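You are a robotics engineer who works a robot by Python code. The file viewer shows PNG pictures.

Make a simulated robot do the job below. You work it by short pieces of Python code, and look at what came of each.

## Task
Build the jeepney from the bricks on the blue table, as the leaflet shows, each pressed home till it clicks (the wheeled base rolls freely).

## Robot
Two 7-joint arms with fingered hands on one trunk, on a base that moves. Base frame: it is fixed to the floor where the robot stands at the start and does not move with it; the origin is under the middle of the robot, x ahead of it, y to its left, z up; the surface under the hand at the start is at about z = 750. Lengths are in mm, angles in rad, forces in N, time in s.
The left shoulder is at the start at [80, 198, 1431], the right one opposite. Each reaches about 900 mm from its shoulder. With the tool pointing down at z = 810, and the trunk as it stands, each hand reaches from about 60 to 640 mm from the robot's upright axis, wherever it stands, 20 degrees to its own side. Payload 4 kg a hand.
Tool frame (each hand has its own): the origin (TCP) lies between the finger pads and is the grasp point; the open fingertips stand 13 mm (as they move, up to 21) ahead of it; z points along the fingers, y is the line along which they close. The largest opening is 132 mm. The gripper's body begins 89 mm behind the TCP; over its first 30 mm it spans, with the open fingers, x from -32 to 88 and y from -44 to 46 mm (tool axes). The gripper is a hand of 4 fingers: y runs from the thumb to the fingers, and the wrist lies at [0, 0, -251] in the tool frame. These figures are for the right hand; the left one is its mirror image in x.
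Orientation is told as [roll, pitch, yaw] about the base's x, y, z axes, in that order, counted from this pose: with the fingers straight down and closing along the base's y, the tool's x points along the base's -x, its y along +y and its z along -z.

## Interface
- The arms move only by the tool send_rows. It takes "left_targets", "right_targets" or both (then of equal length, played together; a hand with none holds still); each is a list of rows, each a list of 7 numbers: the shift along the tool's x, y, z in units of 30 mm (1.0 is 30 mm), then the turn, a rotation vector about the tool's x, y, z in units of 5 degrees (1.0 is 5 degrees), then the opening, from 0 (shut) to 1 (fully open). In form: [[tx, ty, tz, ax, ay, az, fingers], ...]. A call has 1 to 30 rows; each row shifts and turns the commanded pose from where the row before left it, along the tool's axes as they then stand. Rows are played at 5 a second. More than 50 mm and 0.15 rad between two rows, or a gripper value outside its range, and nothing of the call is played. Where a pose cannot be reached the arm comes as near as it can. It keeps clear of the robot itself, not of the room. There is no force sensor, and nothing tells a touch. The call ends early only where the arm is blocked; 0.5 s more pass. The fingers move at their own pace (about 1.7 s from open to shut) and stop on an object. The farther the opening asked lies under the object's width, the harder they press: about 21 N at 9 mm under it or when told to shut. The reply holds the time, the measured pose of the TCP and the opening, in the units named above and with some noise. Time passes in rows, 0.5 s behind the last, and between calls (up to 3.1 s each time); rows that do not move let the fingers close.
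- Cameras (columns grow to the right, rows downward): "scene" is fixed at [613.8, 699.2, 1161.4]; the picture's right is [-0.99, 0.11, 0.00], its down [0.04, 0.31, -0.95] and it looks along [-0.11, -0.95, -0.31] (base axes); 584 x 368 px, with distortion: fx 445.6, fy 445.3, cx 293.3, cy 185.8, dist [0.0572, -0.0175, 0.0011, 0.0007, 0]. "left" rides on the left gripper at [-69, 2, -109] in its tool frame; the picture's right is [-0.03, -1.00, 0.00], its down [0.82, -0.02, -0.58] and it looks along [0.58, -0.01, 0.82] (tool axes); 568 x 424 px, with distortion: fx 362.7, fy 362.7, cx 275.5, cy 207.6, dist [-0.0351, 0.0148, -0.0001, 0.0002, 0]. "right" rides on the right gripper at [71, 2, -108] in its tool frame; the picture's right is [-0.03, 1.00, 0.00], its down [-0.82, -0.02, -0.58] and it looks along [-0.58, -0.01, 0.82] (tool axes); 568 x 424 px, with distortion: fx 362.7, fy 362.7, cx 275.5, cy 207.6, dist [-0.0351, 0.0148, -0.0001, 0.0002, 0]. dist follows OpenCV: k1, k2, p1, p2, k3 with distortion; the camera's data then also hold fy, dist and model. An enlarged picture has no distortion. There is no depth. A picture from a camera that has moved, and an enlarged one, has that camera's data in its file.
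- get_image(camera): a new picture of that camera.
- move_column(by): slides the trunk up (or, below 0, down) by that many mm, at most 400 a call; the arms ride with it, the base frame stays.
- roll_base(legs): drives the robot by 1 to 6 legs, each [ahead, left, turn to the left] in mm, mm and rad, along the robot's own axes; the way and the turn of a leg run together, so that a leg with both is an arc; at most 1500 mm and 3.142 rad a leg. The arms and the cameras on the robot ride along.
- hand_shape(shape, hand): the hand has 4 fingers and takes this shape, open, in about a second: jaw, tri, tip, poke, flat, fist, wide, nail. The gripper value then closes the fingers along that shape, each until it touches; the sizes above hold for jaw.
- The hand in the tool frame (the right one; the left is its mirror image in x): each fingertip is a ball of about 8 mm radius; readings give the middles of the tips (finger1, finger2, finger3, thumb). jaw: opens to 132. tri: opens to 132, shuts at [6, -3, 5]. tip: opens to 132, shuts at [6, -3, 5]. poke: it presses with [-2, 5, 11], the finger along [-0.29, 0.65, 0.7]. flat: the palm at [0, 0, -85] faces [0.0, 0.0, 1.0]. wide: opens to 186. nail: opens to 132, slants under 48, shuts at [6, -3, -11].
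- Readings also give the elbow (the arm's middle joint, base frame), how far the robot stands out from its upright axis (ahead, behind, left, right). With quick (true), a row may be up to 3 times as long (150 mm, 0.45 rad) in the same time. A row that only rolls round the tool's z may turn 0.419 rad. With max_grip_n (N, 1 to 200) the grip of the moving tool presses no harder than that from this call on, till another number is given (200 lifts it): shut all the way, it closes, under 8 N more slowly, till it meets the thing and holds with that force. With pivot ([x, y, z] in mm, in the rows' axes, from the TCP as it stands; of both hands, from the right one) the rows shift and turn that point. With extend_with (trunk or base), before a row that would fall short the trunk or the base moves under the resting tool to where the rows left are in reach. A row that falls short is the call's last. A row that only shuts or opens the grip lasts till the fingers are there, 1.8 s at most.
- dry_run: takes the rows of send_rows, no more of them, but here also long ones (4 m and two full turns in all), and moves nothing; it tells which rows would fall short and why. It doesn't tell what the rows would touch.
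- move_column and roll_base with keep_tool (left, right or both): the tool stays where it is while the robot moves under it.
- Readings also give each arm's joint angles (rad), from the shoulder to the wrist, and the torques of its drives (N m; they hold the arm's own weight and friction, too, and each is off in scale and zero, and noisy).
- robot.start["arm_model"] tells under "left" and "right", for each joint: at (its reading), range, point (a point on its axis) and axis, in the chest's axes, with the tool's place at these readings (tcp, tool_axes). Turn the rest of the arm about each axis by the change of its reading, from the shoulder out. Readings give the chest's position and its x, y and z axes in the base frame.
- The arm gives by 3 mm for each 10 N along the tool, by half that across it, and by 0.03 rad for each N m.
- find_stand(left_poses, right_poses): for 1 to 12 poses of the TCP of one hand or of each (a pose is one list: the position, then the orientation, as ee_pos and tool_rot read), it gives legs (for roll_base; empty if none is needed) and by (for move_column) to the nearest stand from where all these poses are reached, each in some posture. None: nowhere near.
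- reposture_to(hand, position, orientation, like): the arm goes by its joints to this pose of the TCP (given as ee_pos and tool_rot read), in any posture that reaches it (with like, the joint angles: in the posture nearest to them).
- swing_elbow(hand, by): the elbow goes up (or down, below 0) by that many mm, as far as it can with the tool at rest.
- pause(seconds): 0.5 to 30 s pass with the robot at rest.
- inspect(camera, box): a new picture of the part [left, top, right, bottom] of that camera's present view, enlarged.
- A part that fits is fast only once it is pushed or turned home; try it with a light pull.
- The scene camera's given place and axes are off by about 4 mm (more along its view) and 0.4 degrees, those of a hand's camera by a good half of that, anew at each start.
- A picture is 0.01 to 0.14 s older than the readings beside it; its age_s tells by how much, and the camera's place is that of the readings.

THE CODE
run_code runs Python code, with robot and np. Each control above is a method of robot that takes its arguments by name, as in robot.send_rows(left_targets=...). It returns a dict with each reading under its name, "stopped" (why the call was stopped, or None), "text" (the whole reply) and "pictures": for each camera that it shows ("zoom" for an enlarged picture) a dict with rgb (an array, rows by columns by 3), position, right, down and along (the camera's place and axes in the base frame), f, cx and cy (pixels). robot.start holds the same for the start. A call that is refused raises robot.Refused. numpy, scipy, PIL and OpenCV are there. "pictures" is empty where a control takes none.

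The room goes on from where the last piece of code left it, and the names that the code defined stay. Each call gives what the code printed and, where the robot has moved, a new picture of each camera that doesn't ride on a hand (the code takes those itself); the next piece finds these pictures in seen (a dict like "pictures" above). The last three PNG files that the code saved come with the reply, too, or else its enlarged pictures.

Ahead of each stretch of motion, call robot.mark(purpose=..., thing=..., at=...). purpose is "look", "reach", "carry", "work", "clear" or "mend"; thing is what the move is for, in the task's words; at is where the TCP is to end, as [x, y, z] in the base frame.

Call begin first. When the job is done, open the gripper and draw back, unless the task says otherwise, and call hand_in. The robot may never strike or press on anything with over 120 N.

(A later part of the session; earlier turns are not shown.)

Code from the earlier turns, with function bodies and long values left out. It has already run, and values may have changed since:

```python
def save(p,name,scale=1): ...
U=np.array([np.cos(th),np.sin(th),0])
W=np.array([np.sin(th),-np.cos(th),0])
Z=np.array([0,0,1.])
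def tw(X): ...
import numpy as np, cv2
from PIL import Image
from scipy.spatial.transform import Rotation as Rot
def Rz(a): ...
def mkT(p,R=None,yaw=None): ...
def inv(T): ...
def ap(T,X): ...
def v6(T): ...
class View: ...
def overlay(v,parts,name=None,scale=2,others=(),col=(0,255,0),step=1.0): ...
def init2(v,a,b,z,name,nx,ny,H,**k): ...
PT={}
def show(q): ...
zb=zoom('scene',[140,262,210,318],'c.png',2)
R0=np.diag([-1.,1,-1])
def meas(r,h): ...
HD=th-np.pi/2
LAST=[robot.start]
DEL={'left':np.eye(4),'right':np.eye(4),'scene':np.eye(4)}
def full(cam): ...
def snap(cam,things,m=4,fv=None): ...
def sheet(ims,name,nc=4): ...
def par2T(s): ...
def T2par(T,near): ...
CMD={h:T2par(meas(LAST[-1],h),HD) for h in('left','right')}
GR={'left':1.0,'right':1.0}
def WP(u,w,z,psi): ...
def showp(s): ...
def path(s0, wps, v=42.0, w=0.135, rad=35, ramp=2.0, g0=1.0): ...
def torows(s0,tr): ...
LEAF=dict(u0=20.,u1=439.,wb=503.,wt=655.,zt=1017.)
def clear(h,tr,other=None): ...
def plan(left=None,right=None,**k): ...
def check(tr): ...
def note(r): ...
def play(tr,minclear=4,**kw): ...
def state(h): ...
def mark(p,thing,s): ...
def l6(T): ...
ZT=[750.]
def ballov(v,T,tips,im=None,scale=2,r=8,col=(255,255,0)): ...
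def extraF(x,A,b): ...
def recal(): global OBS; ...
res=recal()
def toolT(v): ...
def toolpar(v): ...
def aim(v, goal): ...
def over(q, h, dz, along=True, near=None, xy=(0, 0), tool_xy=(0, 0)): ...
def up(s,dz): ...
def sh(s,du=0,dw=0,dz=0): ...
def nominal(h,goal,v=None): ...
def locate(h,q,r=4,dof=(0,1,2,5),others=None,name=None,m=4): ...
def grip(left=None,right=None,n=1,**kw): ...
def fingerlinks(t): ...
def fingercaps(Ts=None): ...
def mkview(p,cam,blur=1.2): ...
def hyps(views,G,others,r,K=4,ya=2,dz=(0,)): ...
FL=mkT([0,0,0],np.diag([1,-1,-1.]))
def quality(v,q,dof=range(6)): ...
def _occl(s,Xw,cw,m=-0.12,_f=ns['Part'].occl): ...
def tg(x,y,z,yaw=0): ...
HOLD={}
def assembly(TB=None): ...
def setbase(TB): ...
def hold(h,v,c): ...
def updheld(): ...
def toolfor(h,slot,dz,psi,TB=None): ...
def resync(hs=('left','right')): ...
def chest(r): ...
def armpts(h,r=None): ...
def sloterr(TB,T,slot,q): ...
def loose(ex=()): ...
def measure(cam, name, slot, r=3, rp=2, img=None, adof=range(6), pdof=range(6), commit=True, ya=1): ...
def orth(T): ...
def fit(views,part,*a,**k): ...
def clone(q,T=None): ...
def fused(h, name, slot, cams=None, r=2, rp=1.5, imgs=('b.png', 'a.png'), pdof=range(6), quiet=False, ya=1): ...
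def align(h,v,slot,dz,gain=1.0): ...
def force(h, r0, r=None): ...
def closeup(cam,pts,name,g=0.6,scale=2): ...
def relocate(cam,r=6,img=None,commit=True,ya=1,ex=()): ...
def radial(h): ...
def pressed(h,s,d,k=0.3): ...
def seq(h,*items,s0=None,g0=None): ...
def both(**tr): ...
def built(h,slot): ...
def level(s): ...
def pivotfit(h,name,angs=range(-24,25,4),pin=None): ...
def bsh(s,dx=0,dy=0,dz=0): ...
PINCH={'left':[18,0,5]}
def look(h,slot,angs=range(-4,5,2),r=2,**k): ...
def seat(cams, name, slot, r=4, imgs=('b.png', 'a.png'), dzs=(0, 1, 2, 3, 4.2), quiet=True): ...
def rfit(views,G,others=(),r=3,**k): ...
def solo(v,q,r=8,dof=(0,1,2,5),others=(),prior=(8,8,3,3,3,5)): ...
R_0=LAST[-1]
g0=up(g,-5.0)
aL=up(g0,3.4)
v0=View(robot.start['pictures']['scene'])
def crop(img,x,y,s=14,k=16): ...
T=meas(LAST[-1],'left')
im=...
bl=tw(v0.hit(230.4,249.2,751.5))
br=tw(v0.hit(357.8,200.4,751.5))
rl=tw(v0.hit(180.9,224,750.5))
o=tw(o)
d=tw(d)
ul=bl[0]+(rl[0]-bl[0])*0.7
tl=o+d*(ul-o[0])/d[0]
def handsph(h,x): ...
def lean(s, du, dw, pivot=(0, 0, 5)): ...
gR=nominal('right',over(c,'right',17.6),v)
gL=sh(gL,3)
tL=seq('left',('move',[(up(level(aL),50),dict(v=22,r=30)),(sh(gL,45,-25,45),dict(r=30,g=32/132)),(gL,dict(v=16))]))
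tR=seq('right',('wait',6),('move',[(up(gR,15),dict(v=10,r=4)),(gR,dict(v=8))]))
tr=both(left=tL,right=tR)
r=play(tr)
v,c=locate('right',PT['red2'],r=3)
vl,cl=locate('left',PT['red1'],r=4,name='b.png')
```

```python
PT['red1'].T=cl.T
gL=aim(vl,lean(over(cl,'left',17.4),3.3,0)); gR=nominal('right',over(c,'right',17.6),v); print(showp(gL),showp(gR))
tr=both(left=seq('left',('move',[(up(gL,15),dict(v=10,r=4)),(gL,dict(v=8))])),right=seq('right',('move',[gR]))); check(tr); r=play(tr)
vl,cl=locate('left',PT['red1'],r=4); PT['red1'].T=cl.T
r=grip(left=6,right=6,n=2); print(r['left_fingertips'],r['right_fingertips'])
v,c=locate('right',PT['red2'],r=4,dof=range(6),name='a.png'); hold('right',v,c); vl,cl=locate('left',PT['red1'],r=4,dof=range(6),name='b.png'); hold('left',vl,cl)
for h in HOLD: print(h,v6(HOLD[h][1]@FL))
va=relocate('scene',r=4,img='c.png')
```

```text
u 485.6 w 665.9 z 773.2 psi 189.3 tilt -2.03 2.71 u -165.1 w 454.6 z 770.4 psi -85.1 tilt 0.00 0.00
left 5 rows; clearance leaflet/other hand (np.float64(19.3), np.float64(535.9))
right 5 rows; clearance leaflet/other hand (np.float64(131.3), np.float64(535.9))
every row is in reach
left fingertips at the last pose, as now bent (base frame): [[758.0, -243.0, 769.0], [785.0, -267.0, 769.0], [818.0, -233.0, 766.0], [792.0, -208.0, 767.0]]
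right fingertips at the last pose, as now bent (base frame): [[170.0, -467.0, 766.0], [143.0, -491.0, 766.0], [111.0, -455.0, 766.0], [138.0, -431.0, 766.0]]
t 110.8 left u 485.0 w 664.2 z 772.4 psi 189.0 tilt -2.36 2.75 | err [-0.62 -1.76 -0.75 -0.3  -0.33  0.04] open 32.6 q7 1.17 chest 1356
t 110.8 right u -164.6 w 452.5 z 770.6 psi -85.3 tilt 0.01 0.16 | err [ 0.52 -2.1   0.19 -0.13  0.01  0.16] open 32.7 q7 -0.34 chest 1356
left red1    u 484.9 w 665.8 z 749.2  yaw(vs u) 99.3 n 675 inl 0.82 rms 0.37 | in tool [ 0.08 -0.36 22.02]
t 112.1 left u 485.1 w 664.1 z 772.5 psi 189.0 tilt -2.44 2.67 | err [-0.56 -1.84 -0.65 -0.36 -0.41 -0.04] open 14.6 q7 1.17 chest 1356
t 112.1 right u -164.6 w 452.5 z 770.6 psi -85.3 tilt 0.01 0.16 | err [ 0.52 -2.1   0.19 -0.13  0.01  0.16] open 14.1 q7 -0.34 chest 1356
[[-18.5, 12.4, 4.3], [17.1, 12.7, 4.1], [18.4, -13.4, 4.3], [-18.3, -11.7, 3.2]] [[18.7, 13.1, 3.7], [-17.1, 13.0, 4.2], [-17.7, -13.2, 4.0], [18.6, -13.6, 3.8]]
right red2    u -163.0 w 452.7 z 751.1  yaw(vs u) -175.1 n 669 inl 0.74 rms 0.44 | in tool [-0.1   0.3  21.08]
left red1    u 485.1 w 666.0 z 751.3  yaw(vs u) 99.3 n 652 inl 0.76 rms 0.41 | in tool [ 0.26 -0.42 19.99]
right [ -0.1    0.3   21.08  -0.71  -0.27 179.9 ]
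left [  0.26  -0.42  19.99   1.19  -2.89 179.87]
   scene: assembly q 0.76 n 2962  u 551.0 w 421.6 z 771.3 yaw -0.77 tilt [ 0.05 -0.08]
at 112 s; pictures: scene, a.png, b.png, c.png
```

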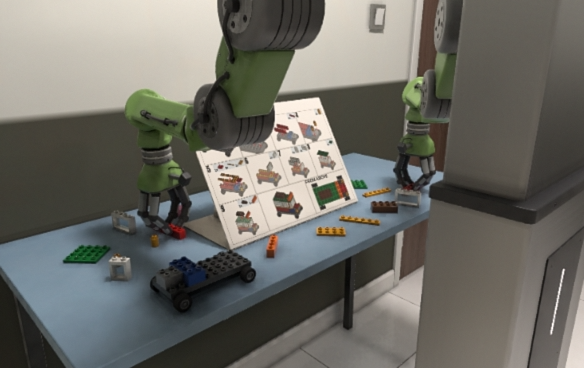

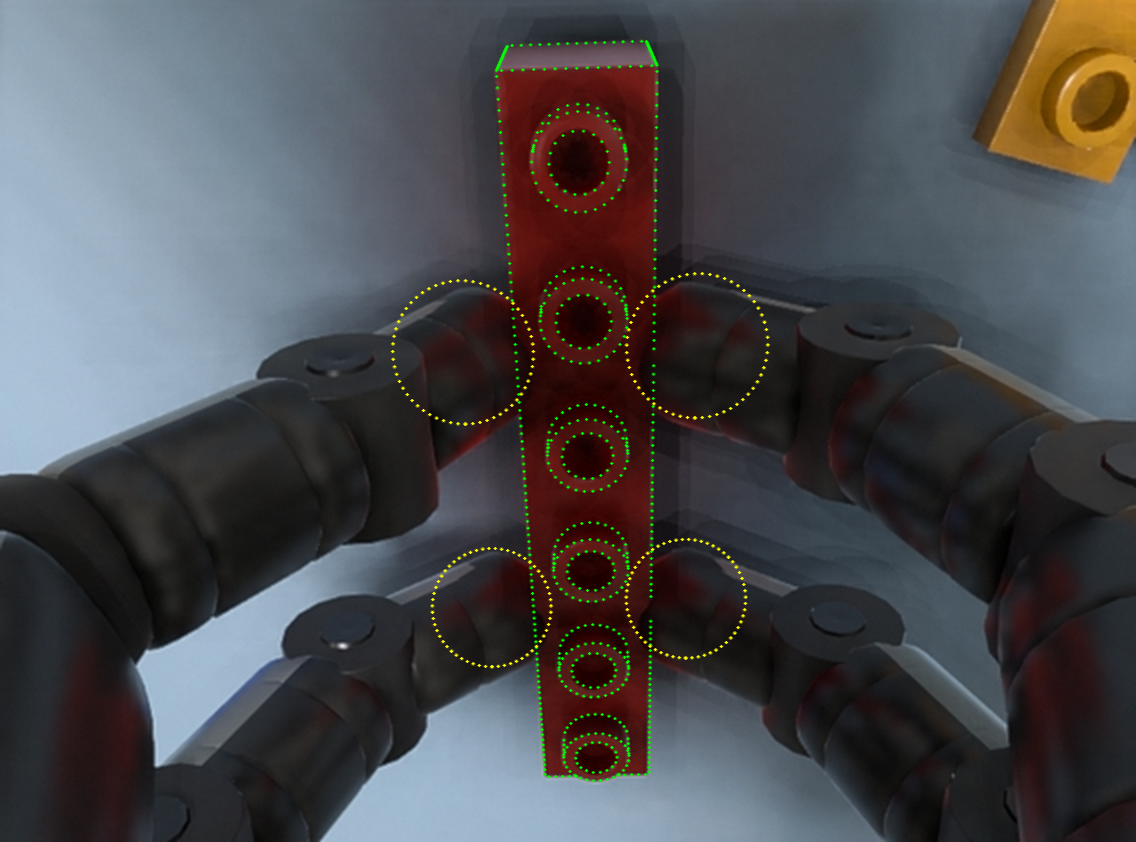

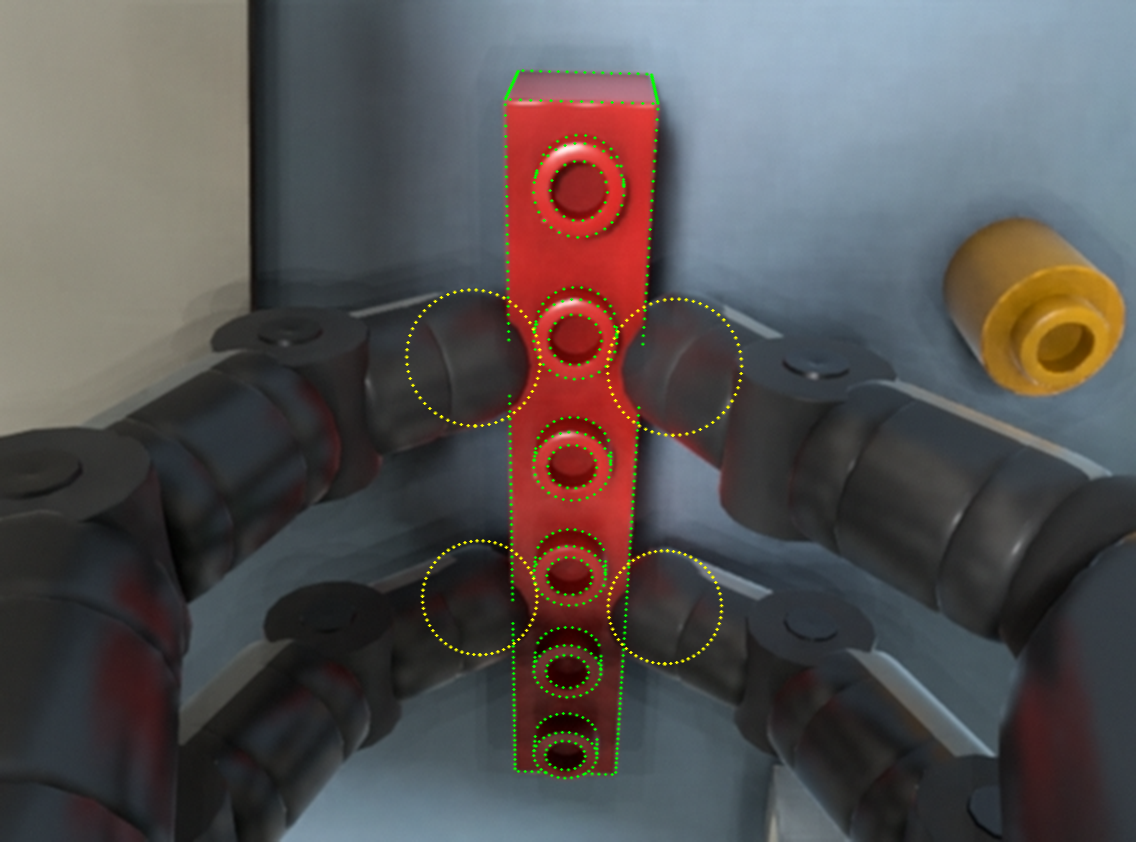

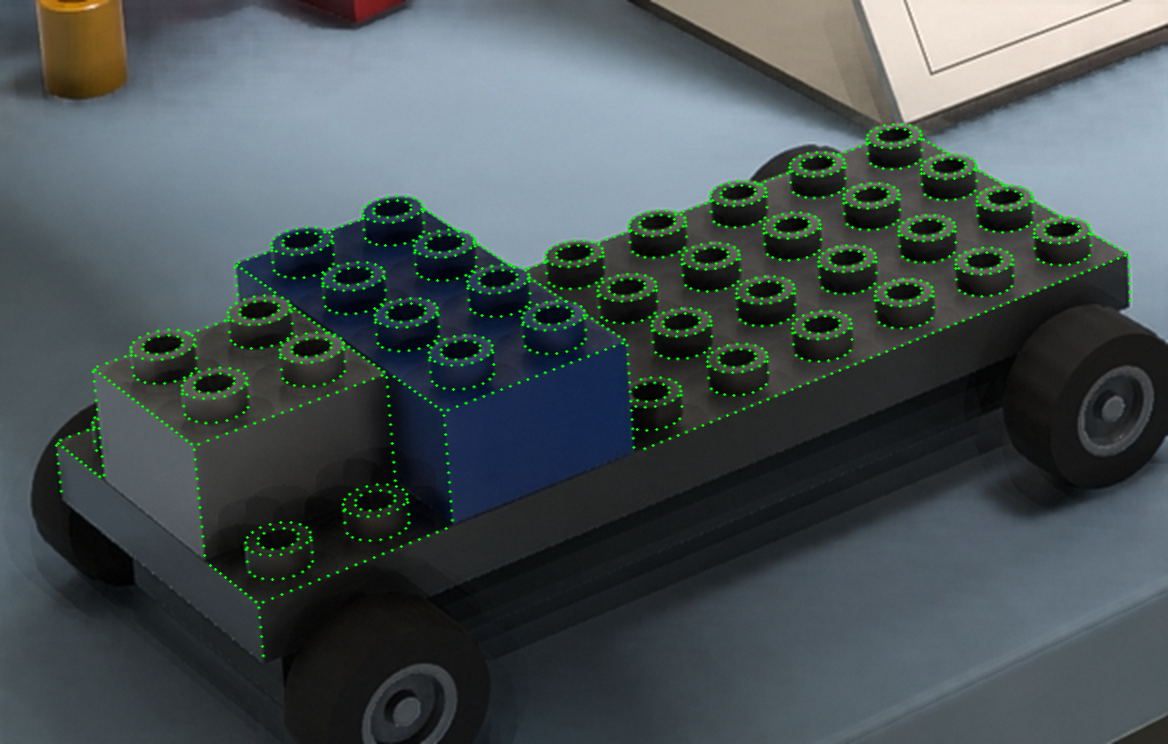

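```python
mid=lean(WP(565,655,835,108),18,0)
tL=seq('left',('move',[(sh(CMD['left'],4,0,48),dict(v=18,r=25)),(mid,dict(v=30))]))
WAITR=WP(170,478,850,-90)
tR=seq('right',('move',[(up(CMD['right'],75),dict(v=22,r=35)),(WP(-40,482,850,-88),dict(r=50,v=30)),(WAITR,dict(v=34))]))
tr=both(left=tL,right=tR); check(tr)
mark('carry','red 1x6 bricks',toolfor('left','redF',13,90))
r=play(tr); updheld()
save(full('left').p,'l.png',2)
zb=mkview(robot.inspect(camera='left',box=[170,230,400,402])['pictures']['zoom'],'left'); save(zb.p,'a.png',2)
```

```text
left 16 rows; clearance leaflet/other hand (np.float64(20.9), np.float64(312.6))
right 16 rows; clearance leaflet/other hand (np.float64(37.6), np.float64(312.6))
every row is in reach
left fingertips at the last pose, as now bent (base frame): [[844.0, -159.0, 826.0], [825.0, -187.0, 837.0], [846.0, -202.0, 835.0], [865.0, -173.0, 824.0]]
right fingertips at the last pose, as now bent (base frame): [[444.0, -276.0, 846.0], [415.0, -298.0, 846.0], [400.0, -277.0, 846.0], [428.0, -255.0, 845.0]]
STOPPED stopped in row 15 (right hand): the arm was blocked; the commanded pose is now the measured one
clock: 115.4
left_ee_pos: [839.4, -188.6, 832.9]
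left_tool_rot: [0.136, 0.248, 1.169]
left_gripper_width: 14.5
left_shape: tip
left_fingertips: [[-18.5, 12.4, 4.3], [17.1, 12.7, 4.1], [18.4, -13.4, 4.3], [-18.3, -11.7, 3.2]]
left_joint angles: [0.209, 0.291, 0.183, 1.251, 2.635, 2.217, -0.447]
left_joint torques: [0.6, 13.49, 10.26, 5.73, 0.23, 0.24, -0.08]
left_elbow: [662.0, 57.6, 1064.4]
right_ee_pos: [360.3, -324.2, 849.5]
right_tool_rot: [0.0, -0.01, -2.479]
right_gripper_width: 14.1
right_shape: jaw
right_fingertips: [[18.7, 13.1, 3.7], [-17.1, 13.0, 4.2], [-18.4, -11.8, 4.4], [18.6, -13.6, 3.8]]
right_joint angles: [0.143, -0.712, 0.988, 1.485, 0.764, -2.194, 0.614]
right_joint torques: [0.84, 3.96, 10.63, 7.82, -0.08, 0.01, -0.01]
right_elbow: [211.2, -53.4, 1077.6]
left joints allow a turn about the tool's z of: [2.618, -3.316]
right joints allow a turn about the tool's z of: [0.349, -3.84]
trunk travel left (down, up): [-767.0, 73.0]
robot x, y, heading: [337.2, 104.6, -0.919]
stands out: [598.0, 275.0, 348.0, 298.0]
chest position: [336.9, 100.1, 1358.1]
chest axes: [[0.6049, -0.7963, -0.0018], [0.7963, 0.6049, 0.0001], [0.001, -0.0015, 1.0]]
stopped in row 15 (right hand): the arm was blocked; the commanded pose is now the measured one
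Traceback (most recent call last):
  File "code65", line 8, in <module>
    r=play(tr); updheld()
  File "code16", line 80, in play
    if r['stopped']: print('STOPPED',r['stopped']); print(r['text']); raise RuntimeError('stopped')
                                                                      ^^^^^^^^^^^^^^^^^^^^^^^^^^^^^
RuntimeError: stopped
at 115 s; pictures: scene
```

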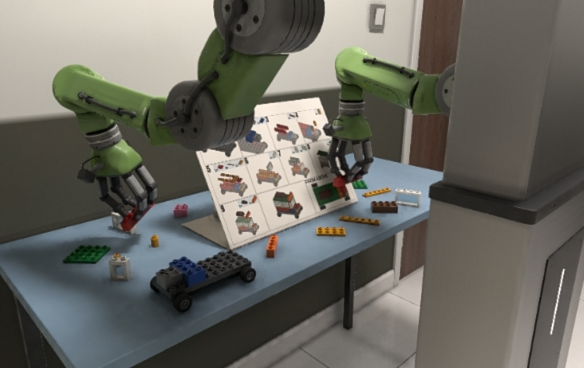

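```python
resync(); updheld()
last=None
for r in LAST:
    q=r['right_joint angles']
    if last is None or np.abs(np.array(q)-last).max()>0.1: print(r['clock'],tw(r['right_ee_pos']).round(),q,r['chest position'][2]); last=np.array(q)
print(armpts('right').round())
fv=full('scene'); sheet([crop(fv.rgb,357,203),crop(v0.rgb,357,203),crop(fv.rgb,229,251),crop(v0.rgb,229,251)],'c.png',4)
save(full('left').p,'l.png',2)
zb=mkview(robot.inspect(camera='left',box=[170,230,400,402])['pictures']['zoom'],'left'); save(zb.p,'a.png',2)
for tgt in (WP(135,476,850,-89),WP(135,430,850,-89),WP(135,380,850,-89)):
    print(robot.dry_run(right_targets=torows(CMD['right'],path(CMD['right'],[tgt],g0=GR['right'])))['text'].split('\n')[0:3])
```

```text
t 115.4 left u 555.4 w 657.0 z 832.9 psi 118.9 tilt -9.92 12.77 | err [0. 0. 0. 0. 0. 0.] open 14.5 q7 -0.45 chest 1358
t 115.4 right u 91.6 w 476.0 z 849.5 psi -89.2 tilt -0.35 0.45 | err [0. 0. 0. 0. 0. 0.] open 14.1 q7 0.61 chest 1358
0.0 [ 30. 457. 969.] [0.597, -0.728, 0.983, 1.66, 0.96, -2.468, -1.206] 1430.7
7.6 [-175.  390.  968.] [1.025, -0.293, 0.803, 1.438, 1.018, -2.543, -1.578] 1430.7
12.5 [-176.  393.  806.] [1.019, -0.3, 0.757, 1.203, 0.684, -2.046, -0.244] 1362.1
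17.4 [-116.  417.  789.] [0.86, -0.426, 0.777, 1.265, 0.646, -1.97, -0.023] 1362.1
22.0 [-135.  392.  768.] [0.956, -0.386, 0.716, 1.241, 0.618, -1.913, -0.138] 1359.1
25.6 [-94. 397. 848.] [0.86, -0.634, 0.976, 1.424, 0.77, -2.203, 0.014] 1358.8
27.2 [-95. 394. 849.] [0.862, -0.522, 0.78, 1.574, 0.841, -2.313, 0.084] 1356.1
33.2 [589. 424. 811.] [-1.117, 0.33, 0.463, 0.77, 0.604, -1.895, 0.155] 1351.8
53.8 [-166.  451.  800.] [0.876, -0.206, 0.73, 1.124, 0.668, -2.019, -0.304] 1355.7
109.4 [-165.  454.  771.] [0.871, -0.159, 0.651, 1.073, 0.609, -1.901, -0.351] 1355.8
115.4 [ 92. 476. 850.] [0.143, -0.712, 0.988, 1.485, 0.764, -2.194, 0.614] 1358.1
[[ 133.  202. 1458.]
 [ 133.  202. 1358.]
 [ 148.   93. 1231.]
 [ 137.  173. 1079.]
 [ 122.  274. 1063.]
 [  94.  476. 1102.]
 [  93.  476. 1032.]]
['every row is in reach', 'right fingertips at the last pose, as now bent (base frame): [[417.0, -298.0, 846.0], [389.0, -320.0, 846.0], [373.0, -300.0, 846.0], [401.0, -277.0, 846.0]]']
['every row is in reach', 'right fingertips at the last pose, as now bent (base frame): [[390.0, -261.0, 846.0], [361.0, -283.0, 846.0], [346.0, -264.0, 846.0], [373.0, -241.0, 846.0]]']
['every row is in reach', 'right fingertips at the last pose, as now bent (base frame): [[359.0, -221.0, 846.0], [331.0, -243.0, 846.0], [316.0, -224.0, 846.0], [343.0, -201.0, 846.0]]']
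at 115 s; pictures: scene, c.png, l.png, a.png
```

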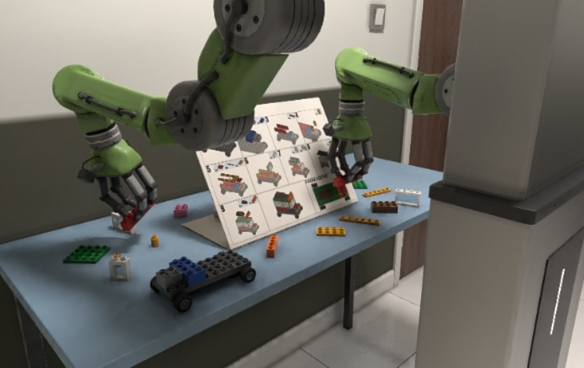

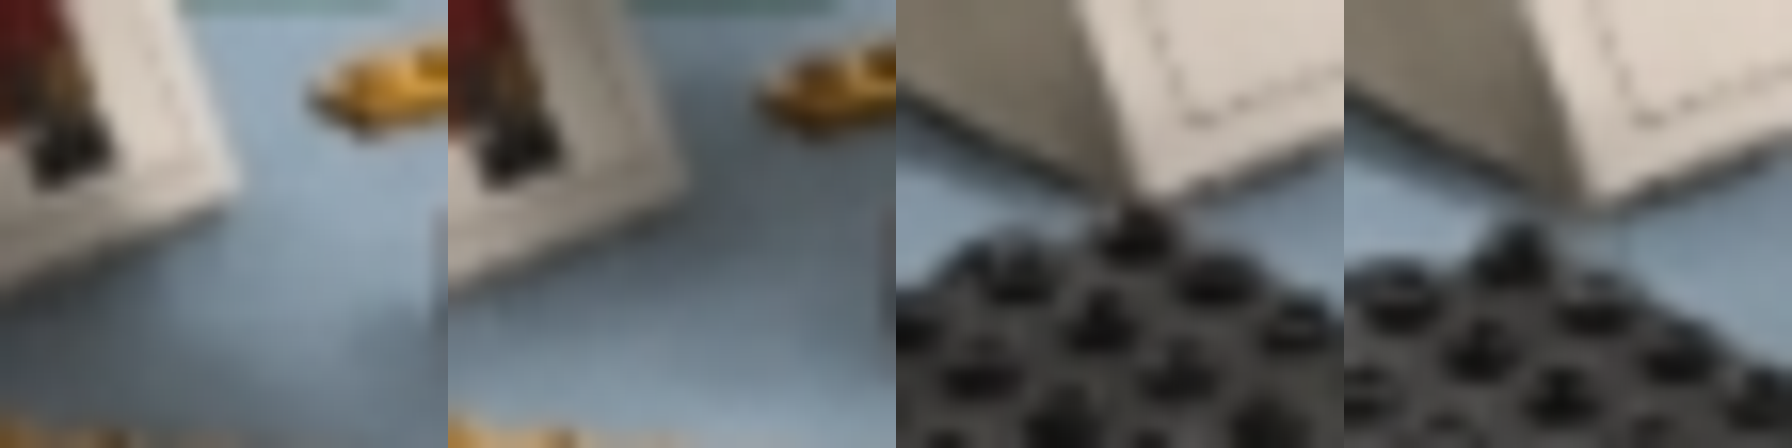

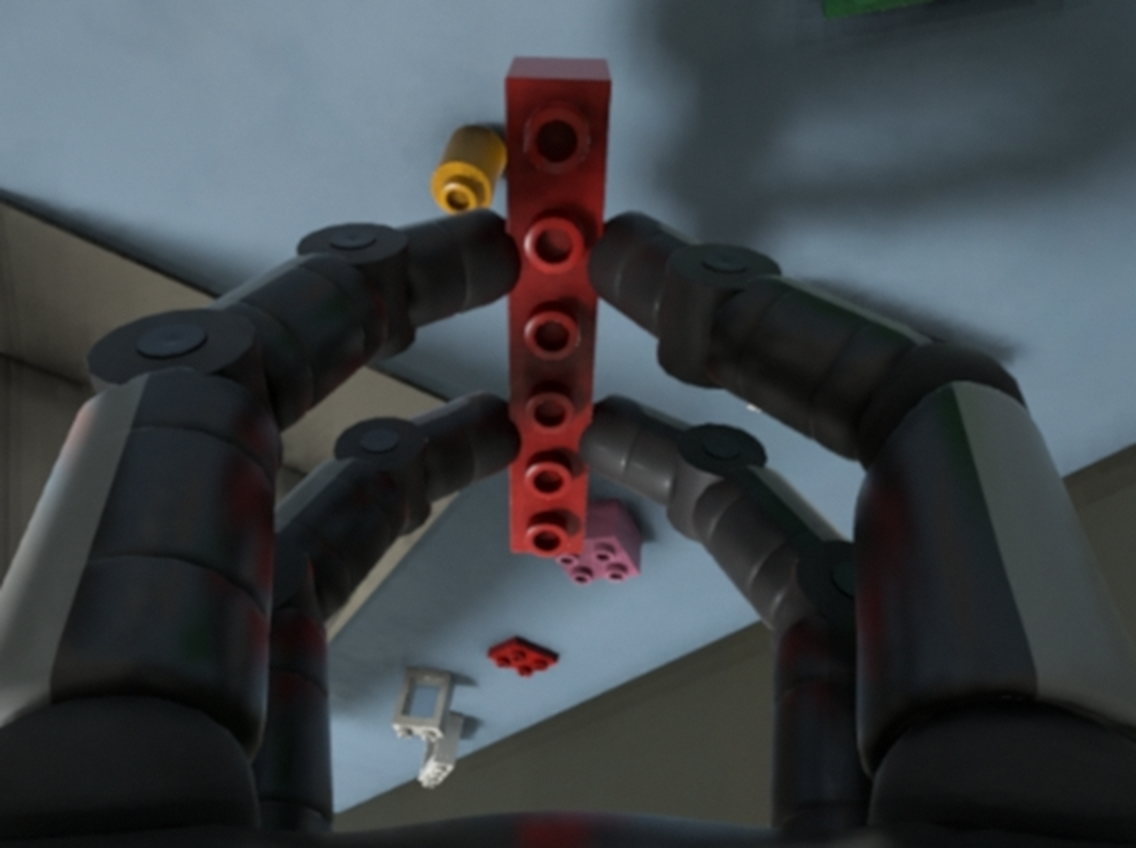

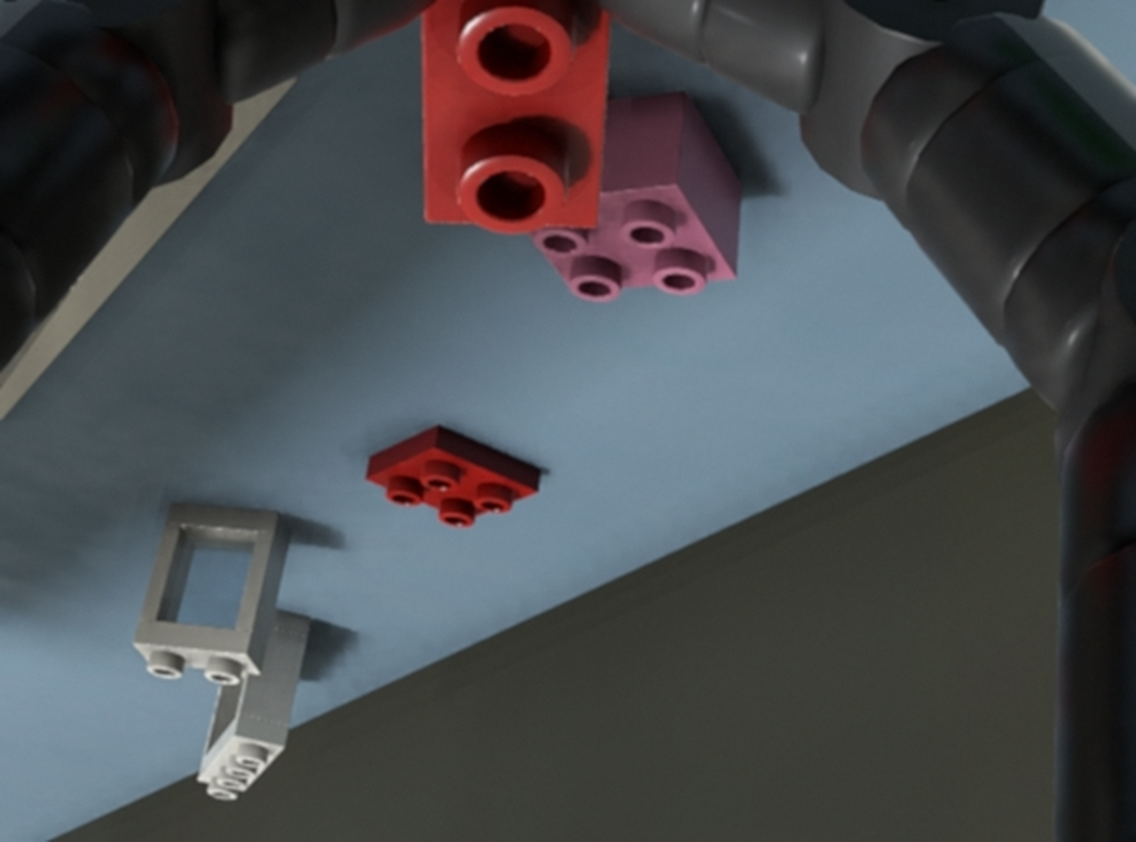

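```python
def add2(v,a,b,name,nx,ny,H,**k):
    q=init2(v,a,b,ZT[0],name,nx,ny,H,**k); PT[name]=q; return q
add2(zb,(439,481),(457,520),'rp',2,2,6.4); add2(zb,(163,671),(223,677),'win2b',2,1,38.4); add2(zb,(249,763),(222,794),'win4c',4,1,38.4)
fv=full('left'); ims=[]
for n in('pink','rp','win2b','win4c'):
    print(show(PT[n])); v=snap('left',[PT[n]],m=10,fv=fv); H,s=rfit([v],[PT[n]],PT.values(),r=5,dof=(0,1,5),ya=5,prior=[10,10,3,3,3,8]); print('  ',show(H[0]),s['inl']); ims.append(overlay(v,H,scale=1,others=[o for o in PT.values() if o.name!=n]))
    if n!='pink': PT[n].T=H[0].T
sheet(ims,'a.png',2)
for uv in [(1030/2,385/2),(50/2,840/2)]: print(tw(zb.hit(*uv,ZT[0])))
```

```text
pink    u 404.0 w 754.0 z 748.1  yaw(vs u) 52.9
   pink    u 403.6 w 752.6 z 748.1  yaw(vs u) 52.9 0.92
rp      u 252.1 w 794.8 z 748.1  yaw(vs u) 173.3
   rp      u 252.6 w 794.6 z 748.1  yaw(vs u) 172.7 0.78
win2b   u 169.1 w 766.9 z 748.1  yaw(vs u) -52.8
   win2b   u 170.2 w 766.5 z 748.1  yaw(vs u) -52.9 0.73
win4c   u 77.4 w 816.2 z 748.1  yaw(vs u) -168.7
   win4c   u 80.1 w 815.4 z 748.1  yaw(vs u) -168.9 0.8
[382.46 864.62 748.07]
[-307.27  862.17  748.07]
at 115 s; pictures: a.png
```

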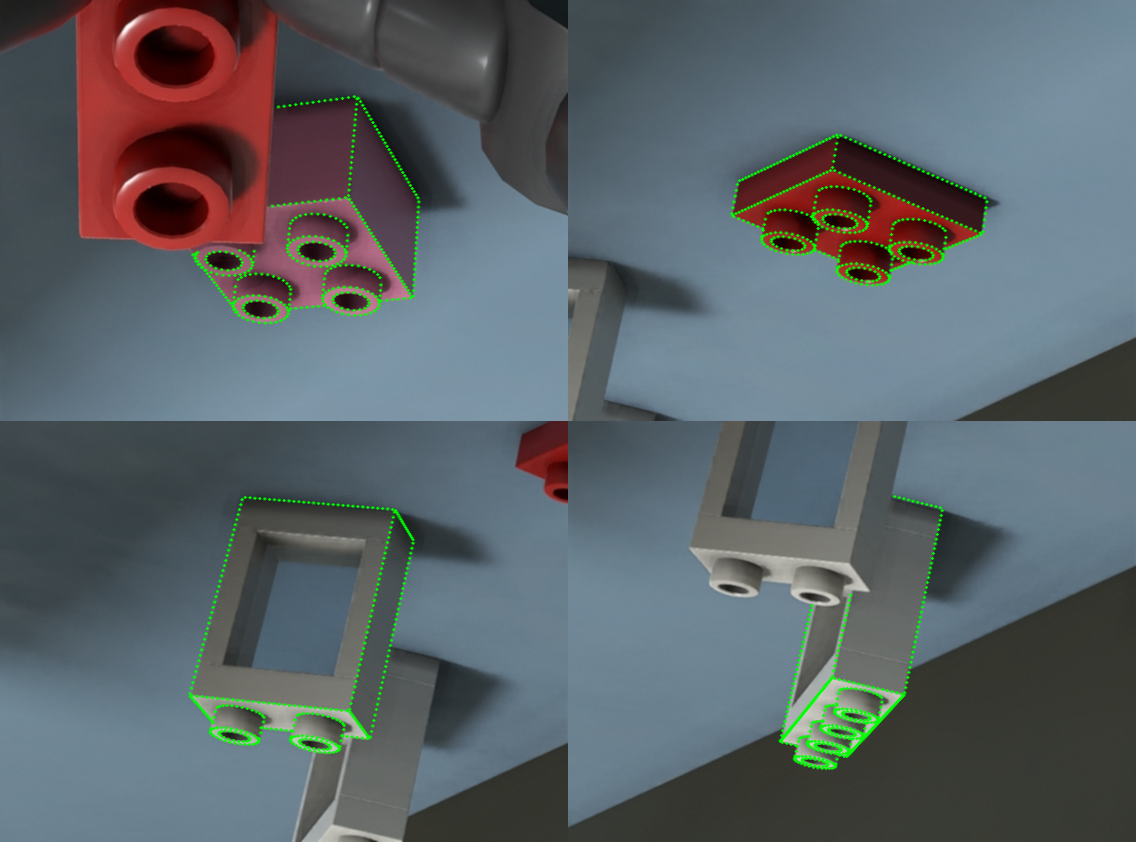

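```python
def roll(legs,**k):
    b0=LAST[-1]['robot x, y, heading']; r=robot.roll_base(legs=legs,**k); note(r); b1=r['robot x, y, heading']
    D=mkT([b1[0],b1[1],0],yaw=b1[2])@inv(mkT([b0[0],b0[1],0],yaw=b0[2])); kt=k.get('keep_tool')
    for h in CMD:
        if kt not in(h,'both'): CMD[h]=T2par(orth(D@par2T(CMD[h])),CMD[h][3]+b1[2]-b0[2])
    print(r['stopped'],'robot at',tw([b1[0],b1[1],0])[:2],'heading vs table %.1f'%np.degrees(b1[2]-HD))
    for h in CMD: state(h)
    return r
mark('mend','red 1x6 bricks (step back to give the arms room)',sh(CMD['left'],0,-70))
r=roll([[-70,0,0]]); updheld()
va=relocate('scene',r=4)
gL=nominal('left',bsh(toolfor('left','redF',14,90),-6)); print(showp(gL))
tL=seq('left',('move',[(up(gL,32),dict(v=30,r=25)),(gL,dict(v=12))]))
tR=seq('right',('move',[(WP(170,470,850,-90),dict(v=22))]))
tr=both(left=tL,right=tR); check(tr)
mark('carry','red 1x6 brick (far wall)',gL)
r=play(tr); print(r['right_joint angles'])
vp,e=look('left','redF',r=6,rp=2.5)
```

```text
None robot at [332.9   50.83] heading vs table 0.2
t 117.7 left u 556.7 w 584.9 z 832.7 psi 118.9 tilt -10.07 12.71 | err [ 0.93 -3.06 -0.2   0.06 -0.16 -0.07] open 14.5 q7 -0.44 chest 1355
t 117.7 right u 92.4 w 404.6 z 850.1 psi -89.2 tilt -0.43 0.18 | err [ 0.28 -1.82  0.6   0.06 -0.08 -0.28] open 14.1 q7 0.66 chest 1355
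   scene: assembly q 0.77 n 2962  u 551.3 w 421.1 z 771.5 yaw -0.68 tilt [-0.13 -0.05]
u 511.7 w 447.4 z 816.5 psi 89.1 tilt 1.85 0.36
left 10 rows; clearance leaflet/other hand (np.float64(68.8), np.float64(189.6))
right 10 rows; clearance leaflet/other hand (np.float64(47.0), np.float64(189.6))
every row is in reach
left fingertips at the last pose, as now bent (base frame): [[684.0, -25.0, 812.0], [655.0, -46.0, 812.0], [670.0, -67.0, 811.0], [699.0, -45.0, 812.0]]
right fingertips at the last pose, as now bent (base frame): [[441.0, -273.0, 846.0], [412.0, -294.0, 846.0], [397.0, -274.0, 846.0], [425.0, -252.0, 846.0]]
t 120.8 left u 510.7 w 445.3 z 815.7 psi 89.2 tilt 1.91 0.41 | err [-1.02 -2.07 -0.82  0.14  0.05  0.04] open 14.5 q7 -0.81 chest 1354
t 120.8 right u 170.4 w 471.7 z 849.8 psi -89.7 tilt 0.10 -0.14 | err [ 0.45  1.69 -0.2   0.32  0.1  -0.14] open 14.1 q7 0.91 chest 1354
[-0.103, -0.445, 0.906, 1.332, 0.81, -2.246, 0.906]
   left: assembly q 0.67 n 1624  u 551.1 w 424.8 z 771.5 yaw -0.69 tilt [-0.21 -0.23]
   scene: assembly q 0.73 n 5570  u 551.4 w 421.0 z 771.7 yaw -0.71 tilt [-0.05 -0.11]
red1 vs redF: dxyz [-5.3   0.12 13.35] rot [-0.06 -0.12  0.45] q 0.70 | first camera alone [-5.17  0.16 13.47  0.08 -0.3   0.39]
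      in tool [  0.25  -0.42  20.17   0.79  -3.08 179.71]
at 121 s; pictures: scene, b.png, a.png
```

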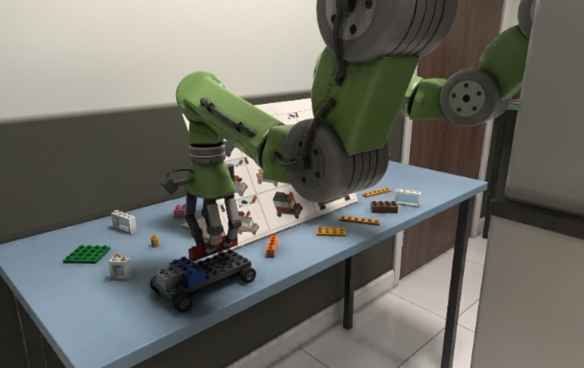

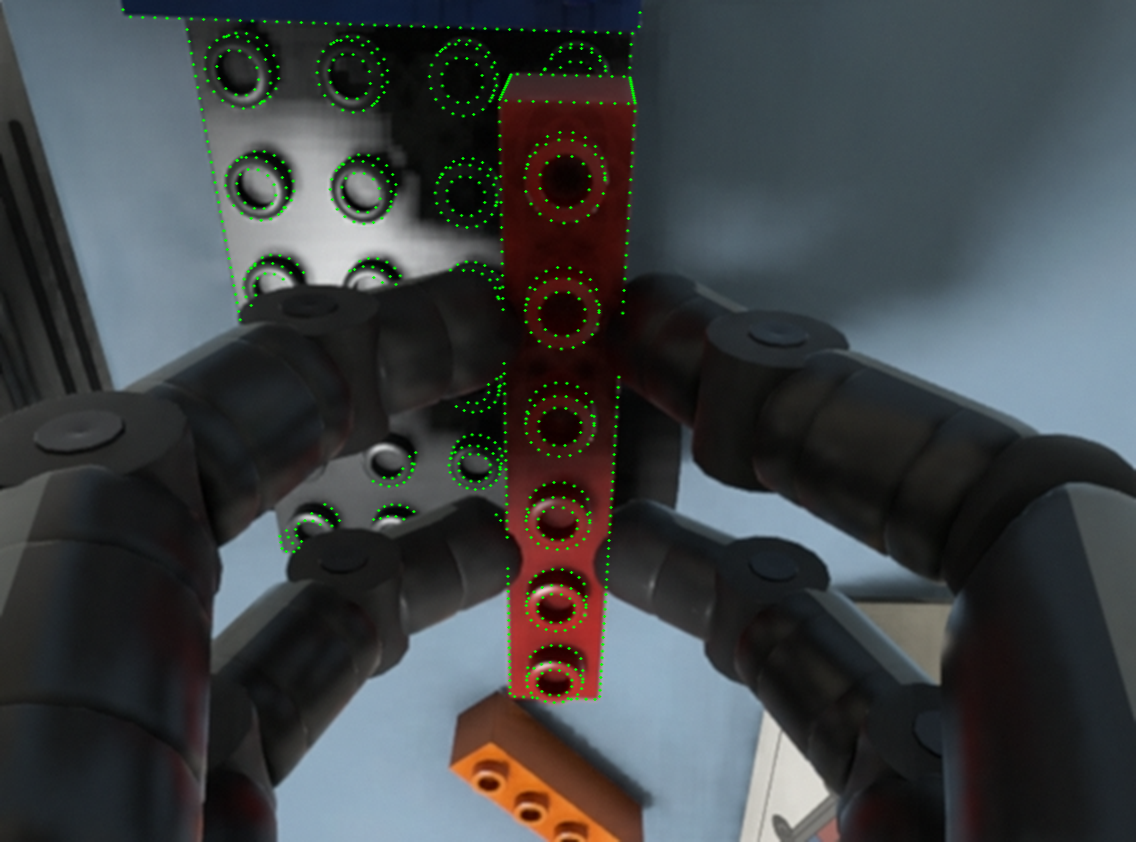

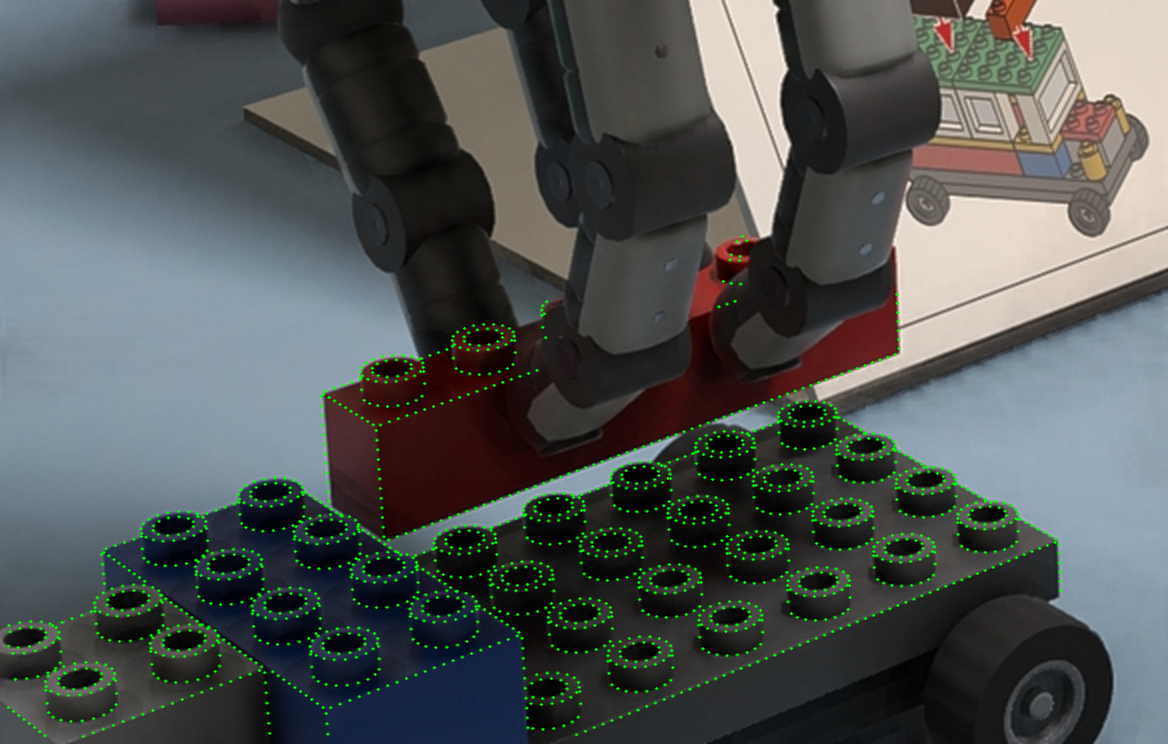

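```python
def lineup(h,slot,vp,off=(0,0),dz=6.0,gain=0.8,v=4,**k):
    g=bsh(align(h,vp,slot,dz,gain),*off); play(plan(**{h:[(g,dict(v=v))]},w=0.06)); return look(h,slot,**k)
def touch(h,slot,vp,e,off=(0,0),to=1.6,gain=0.6,**k):
    global R_0
    R_0=LAST[-1]; zz=min(5.2,max(e[2],4.8)); g=bsh(align(h,vp,slot,zz,gain),*off); g0=up(g,-zz); G0[h]=g0
    mark('work',NAMES[slot]+' (press home)',g0)
    play(plan(**{h:[(g,dict(v=1.2,r=0)),(up(g0,to),dict(v=1.6))]})); print('   F',force(h,R_0))
    return look(h,slot,**k)
def engaged(e,z=3.95,xy=0.65): return e[2]<z and np.hypot(e[0],e[1])<xy
def press(h,slot,d,k,cams=None,**kw):
    r=play(plan(**{h:[(pressed(h,up(G0[h],3.4),d,k),dict(v=3.5))]})); print('   F',force(h,R_0),r[h+'_fingertips'])
    return seat(cams or [h,'scene'],HOLD[h][0],slot,**kw)
G0={}
NAMES=dict(redF='red 1x6 brick (far wall)',redN='red 1x6 brick (near wall)',roundN='yellow round brick (near headlamp)',roundF='yellow round brick (far headlamp)',rp='red 2x2 plate',yp24='yellow 2x4 plate',y16N='yellow 1x6 plate (near wall)',y16F='yellow 1x6 plate (far wall)',screen='1x4 window (windscreen)',w2N='1x2 window (near wall)',w2F='1x2 window (far wall)',w4N='1x4 window (near wall)',w4F='1x4 window (far wall)',greenR='green 4x4 plate (rear roof)',greenF='green 4x4 plate (front roof)',brown='brown 2x4 brick',orange='orange 1x4 brick')
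vp,e=lineup('left','redF',vp,off=(-0.6,0),imgs=(None,None))
vp,e=touch('left','redF',vp,e,off=(-0.1,0),imgs=(None,None))
if engaged(e): vp,e=press('left','redF',17,0.15)
```

```text
t 122.1 left u 515.7 w 446.2 z 808.7 psi 88.8 tilt 1.89 0.52 | err [-0.81 -1.41 -0.49  0.13  0.05  0.06] open 14.6 q7 -0.81 chest 1354
   left: assembly q 0.68 n 1712  u 550.6 w 423.1 z 771.8 yaw -0.82 tilt [ 0.02 -0.15]
   scene: assembly q 0.75 n 5027  u 551.3 w 421.2 z 771.5 yaw -0.76 tilt [-0.01 -0.1 ]
red1 vs redF: dxyz [-0.04  0.15  6.38] rot [ 0.51 -0.19  0.19] q 0.70 | first camera alone [-0.06  0.31  6.27  0.81 -0.28  0.09]
      in tool [  0.04  -0.19  19.9    0.71  -1.94 179.44]
t 123.4 left u 517.2 w 447.1 z 805.8 psi 88.8 tilt 1.78 0.37 | err [ 0.67 -0.52  1.38  0.32  0.26  0.  ] open 14.6 q7 -0.80 chest 1354
   F [0.84 0.61 2.75]
   left: assembly q 0.71 n 1667  u 550.6 w 423.3 z 771.6 yaw -0.89 tilt [ 0.1  -0.12]
   scene: assembly q 0.75 n 4977  u 551.1 w 421.1 z 771.6 yaw -0.76 tilt [ 0.  -0.1]
red1 vs redF: dxyz [ 0.07 -0.06  3.49] rot [0.44 0.02 0.25] q 0.73 | first camera alone [ 0.22  0.18  3.74  1.1  -0.17  0.19]
      in tool [  0.24  -0.16  20.03   1.04  -1.74 179.46]
t 125.3 left u 515.9 w 445.3 z 800.6 psi 88.7 tilt 1.17 -0.15 | err [-0.74  0.28 11.38  0.26 -0.36 -0.52] open 14.8 q7 -0.77 chest 1356
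   F [ 1.21  0.24 25.61] [[-18.5, 12.4, 4.3], [17.6, 12.9, 3.4], [18.4, -11.9, 2.7], [-19.1, -12.2, 3.5]]
   left: assembly q 0.72 n 1626  u 549.1 w 423.6 z 771.2 yaw -1.01 tilt [ 0.1  -0.15]
   scene: assembly q 0.75 n 4836  u 549.9 w 421.1 z 771.6 yaw -0.77 tilt [-0.01 -0.09]
red1 in redF: dxyz [ 0.08 -0.    0.01] rot [0.62 0.08 0.3 ] q 0.73 corner gaps [ 0.02 -0.15  0.16 -0.01]
      in tool [  0.33   0.34  18.71   1.16  -0.25 179.53]
at 125 s; pictures: scene, b.png, a.png
```

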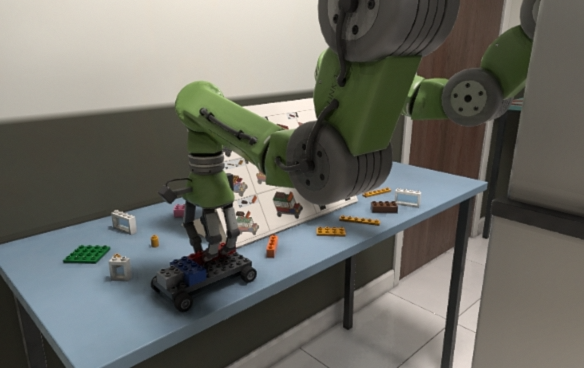

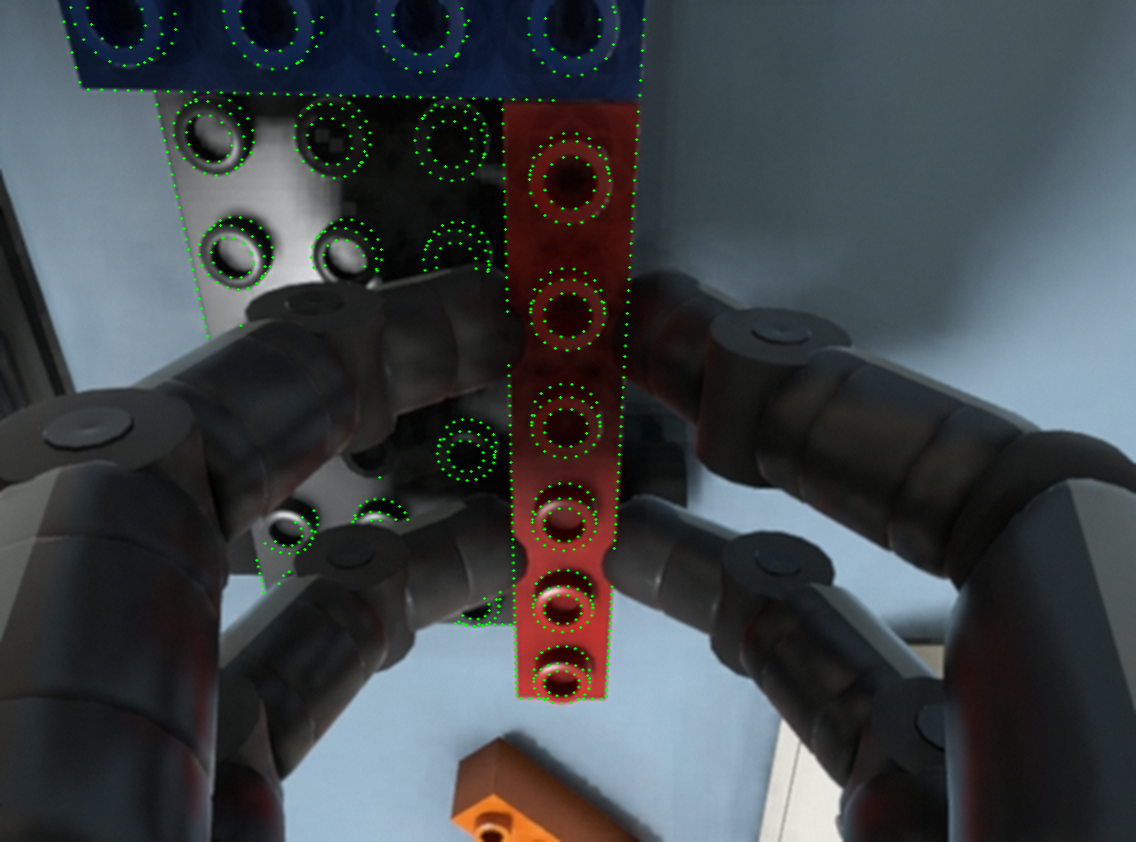

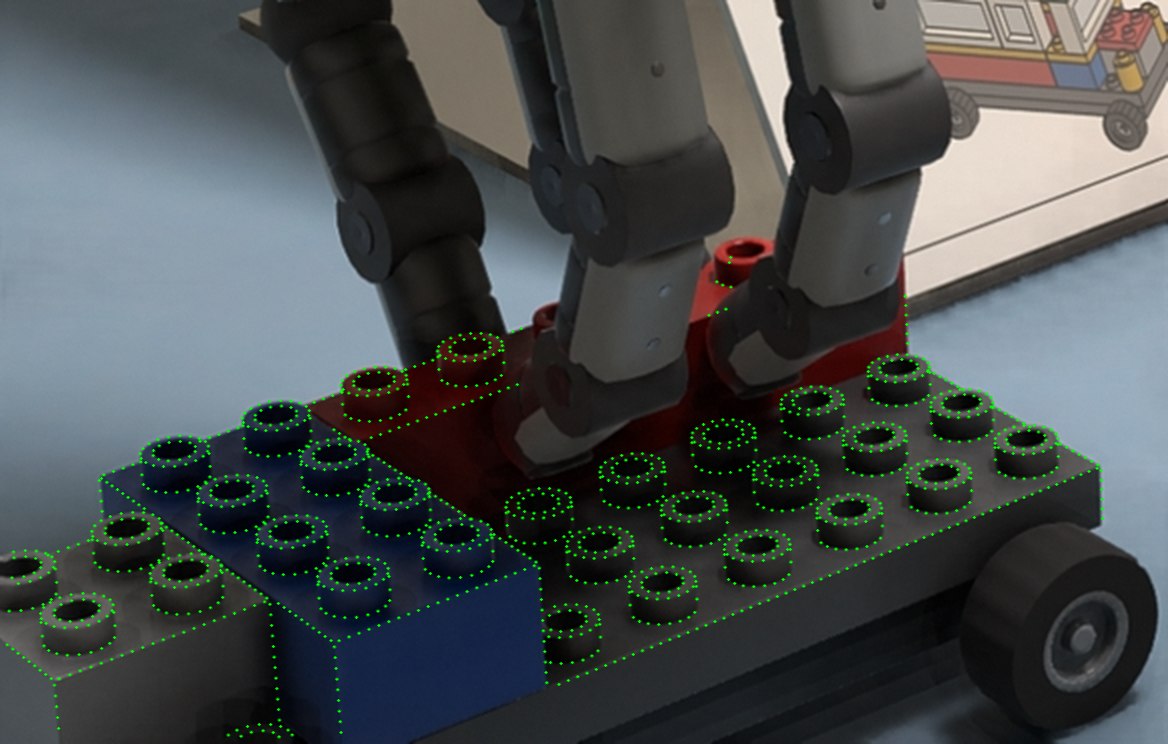

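```python
def release(h,slot,opening,unload=-2.5,n=2):
    a=up(G0[h],unload); built(h,slot); mark('clear',NAMES[slot],up(a,45))
    r=play(both(**{h:seq(h,('move',[(a,dict(v=6))]),('grip',opening,n),('wait',1))})); print(r[h+'_fingertips']); return a
a=release('left','redF',25)
def overround(q,h,hb,psi,tx): 
    y=HD+np.radians(psi); return np.r_[q.T[:3,3]+Z*(hb+5)-(Rz(y)@R0)@np.array([tx,0,0.]),y,0,0]
gL=overround(PT['round1'],'left',20.3+24,-20,18); print(showp(gL))
tr=both(left=seq('left',('move',[(up(level(a),55),dict(v=20,r=30)),(up(gL,45),dict(r=30,g=28/132)),(gL,dict(v=14))]))); check(tr)
mark('reach','yellow round brick',gL)
r=play(tr)
vl,cl=locate('left',PT['round1'],r=5,name='b.png',m=10); save(full('left').p,'l.png',2)
va=relocate('scene',img='a.png')
```

```text
t 127.8 left u 518.2 w 447.4 z 800.4 psi 88.6 tilt 1.76 0.49 | err [ 1.64 -0.16  0.08  0.15  0.24  0.12] open 23.4 q7 -0.78 chest 1356
[[-18.4, 20.0, 5.0], [18.0, 19.7, 4.4], [17.7, -19.7, 5.2], [-19.5, -20.5, 4.9]]
u 621.9 w 620.0 z 797.4 psi -20.0 tilt 0.00 0.00
left 20 rows; clearance leaflet/other hand (np.float64(65.4), np.float64(196.0))
every row is in reach
left fingertips at the last pose, as now bent (base frame): [[894.0, -129.0, 792.0], [883.0, -94.0, 792.0], [845.0, -106.0, 792.0], [856.0, -141.0, 792.0]]
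t 132.4 left u 622.4 w 618.6 z 796.9 psi -20.0 tilt 0.19 0.18 | err [ 0.45 -1.35 -0.47 -0.01  0.19  0.18] open 27.2 q7 -2.71 chest 1356
left round1  u 627.3 w 601.0 z 747.2  yaw(vs u) -34.9 n 176 inl 0.83 rms 0.39 | in tool [18.3  -2.24 49.44]
   scene: assembly q 0.78 n 3151  u 551.0 w 421.4 z 771.3 yaw -0.69 tilt [-0.12 -0.06]
at 132 s; pictures: scene, b.png, l.png, a.png
```

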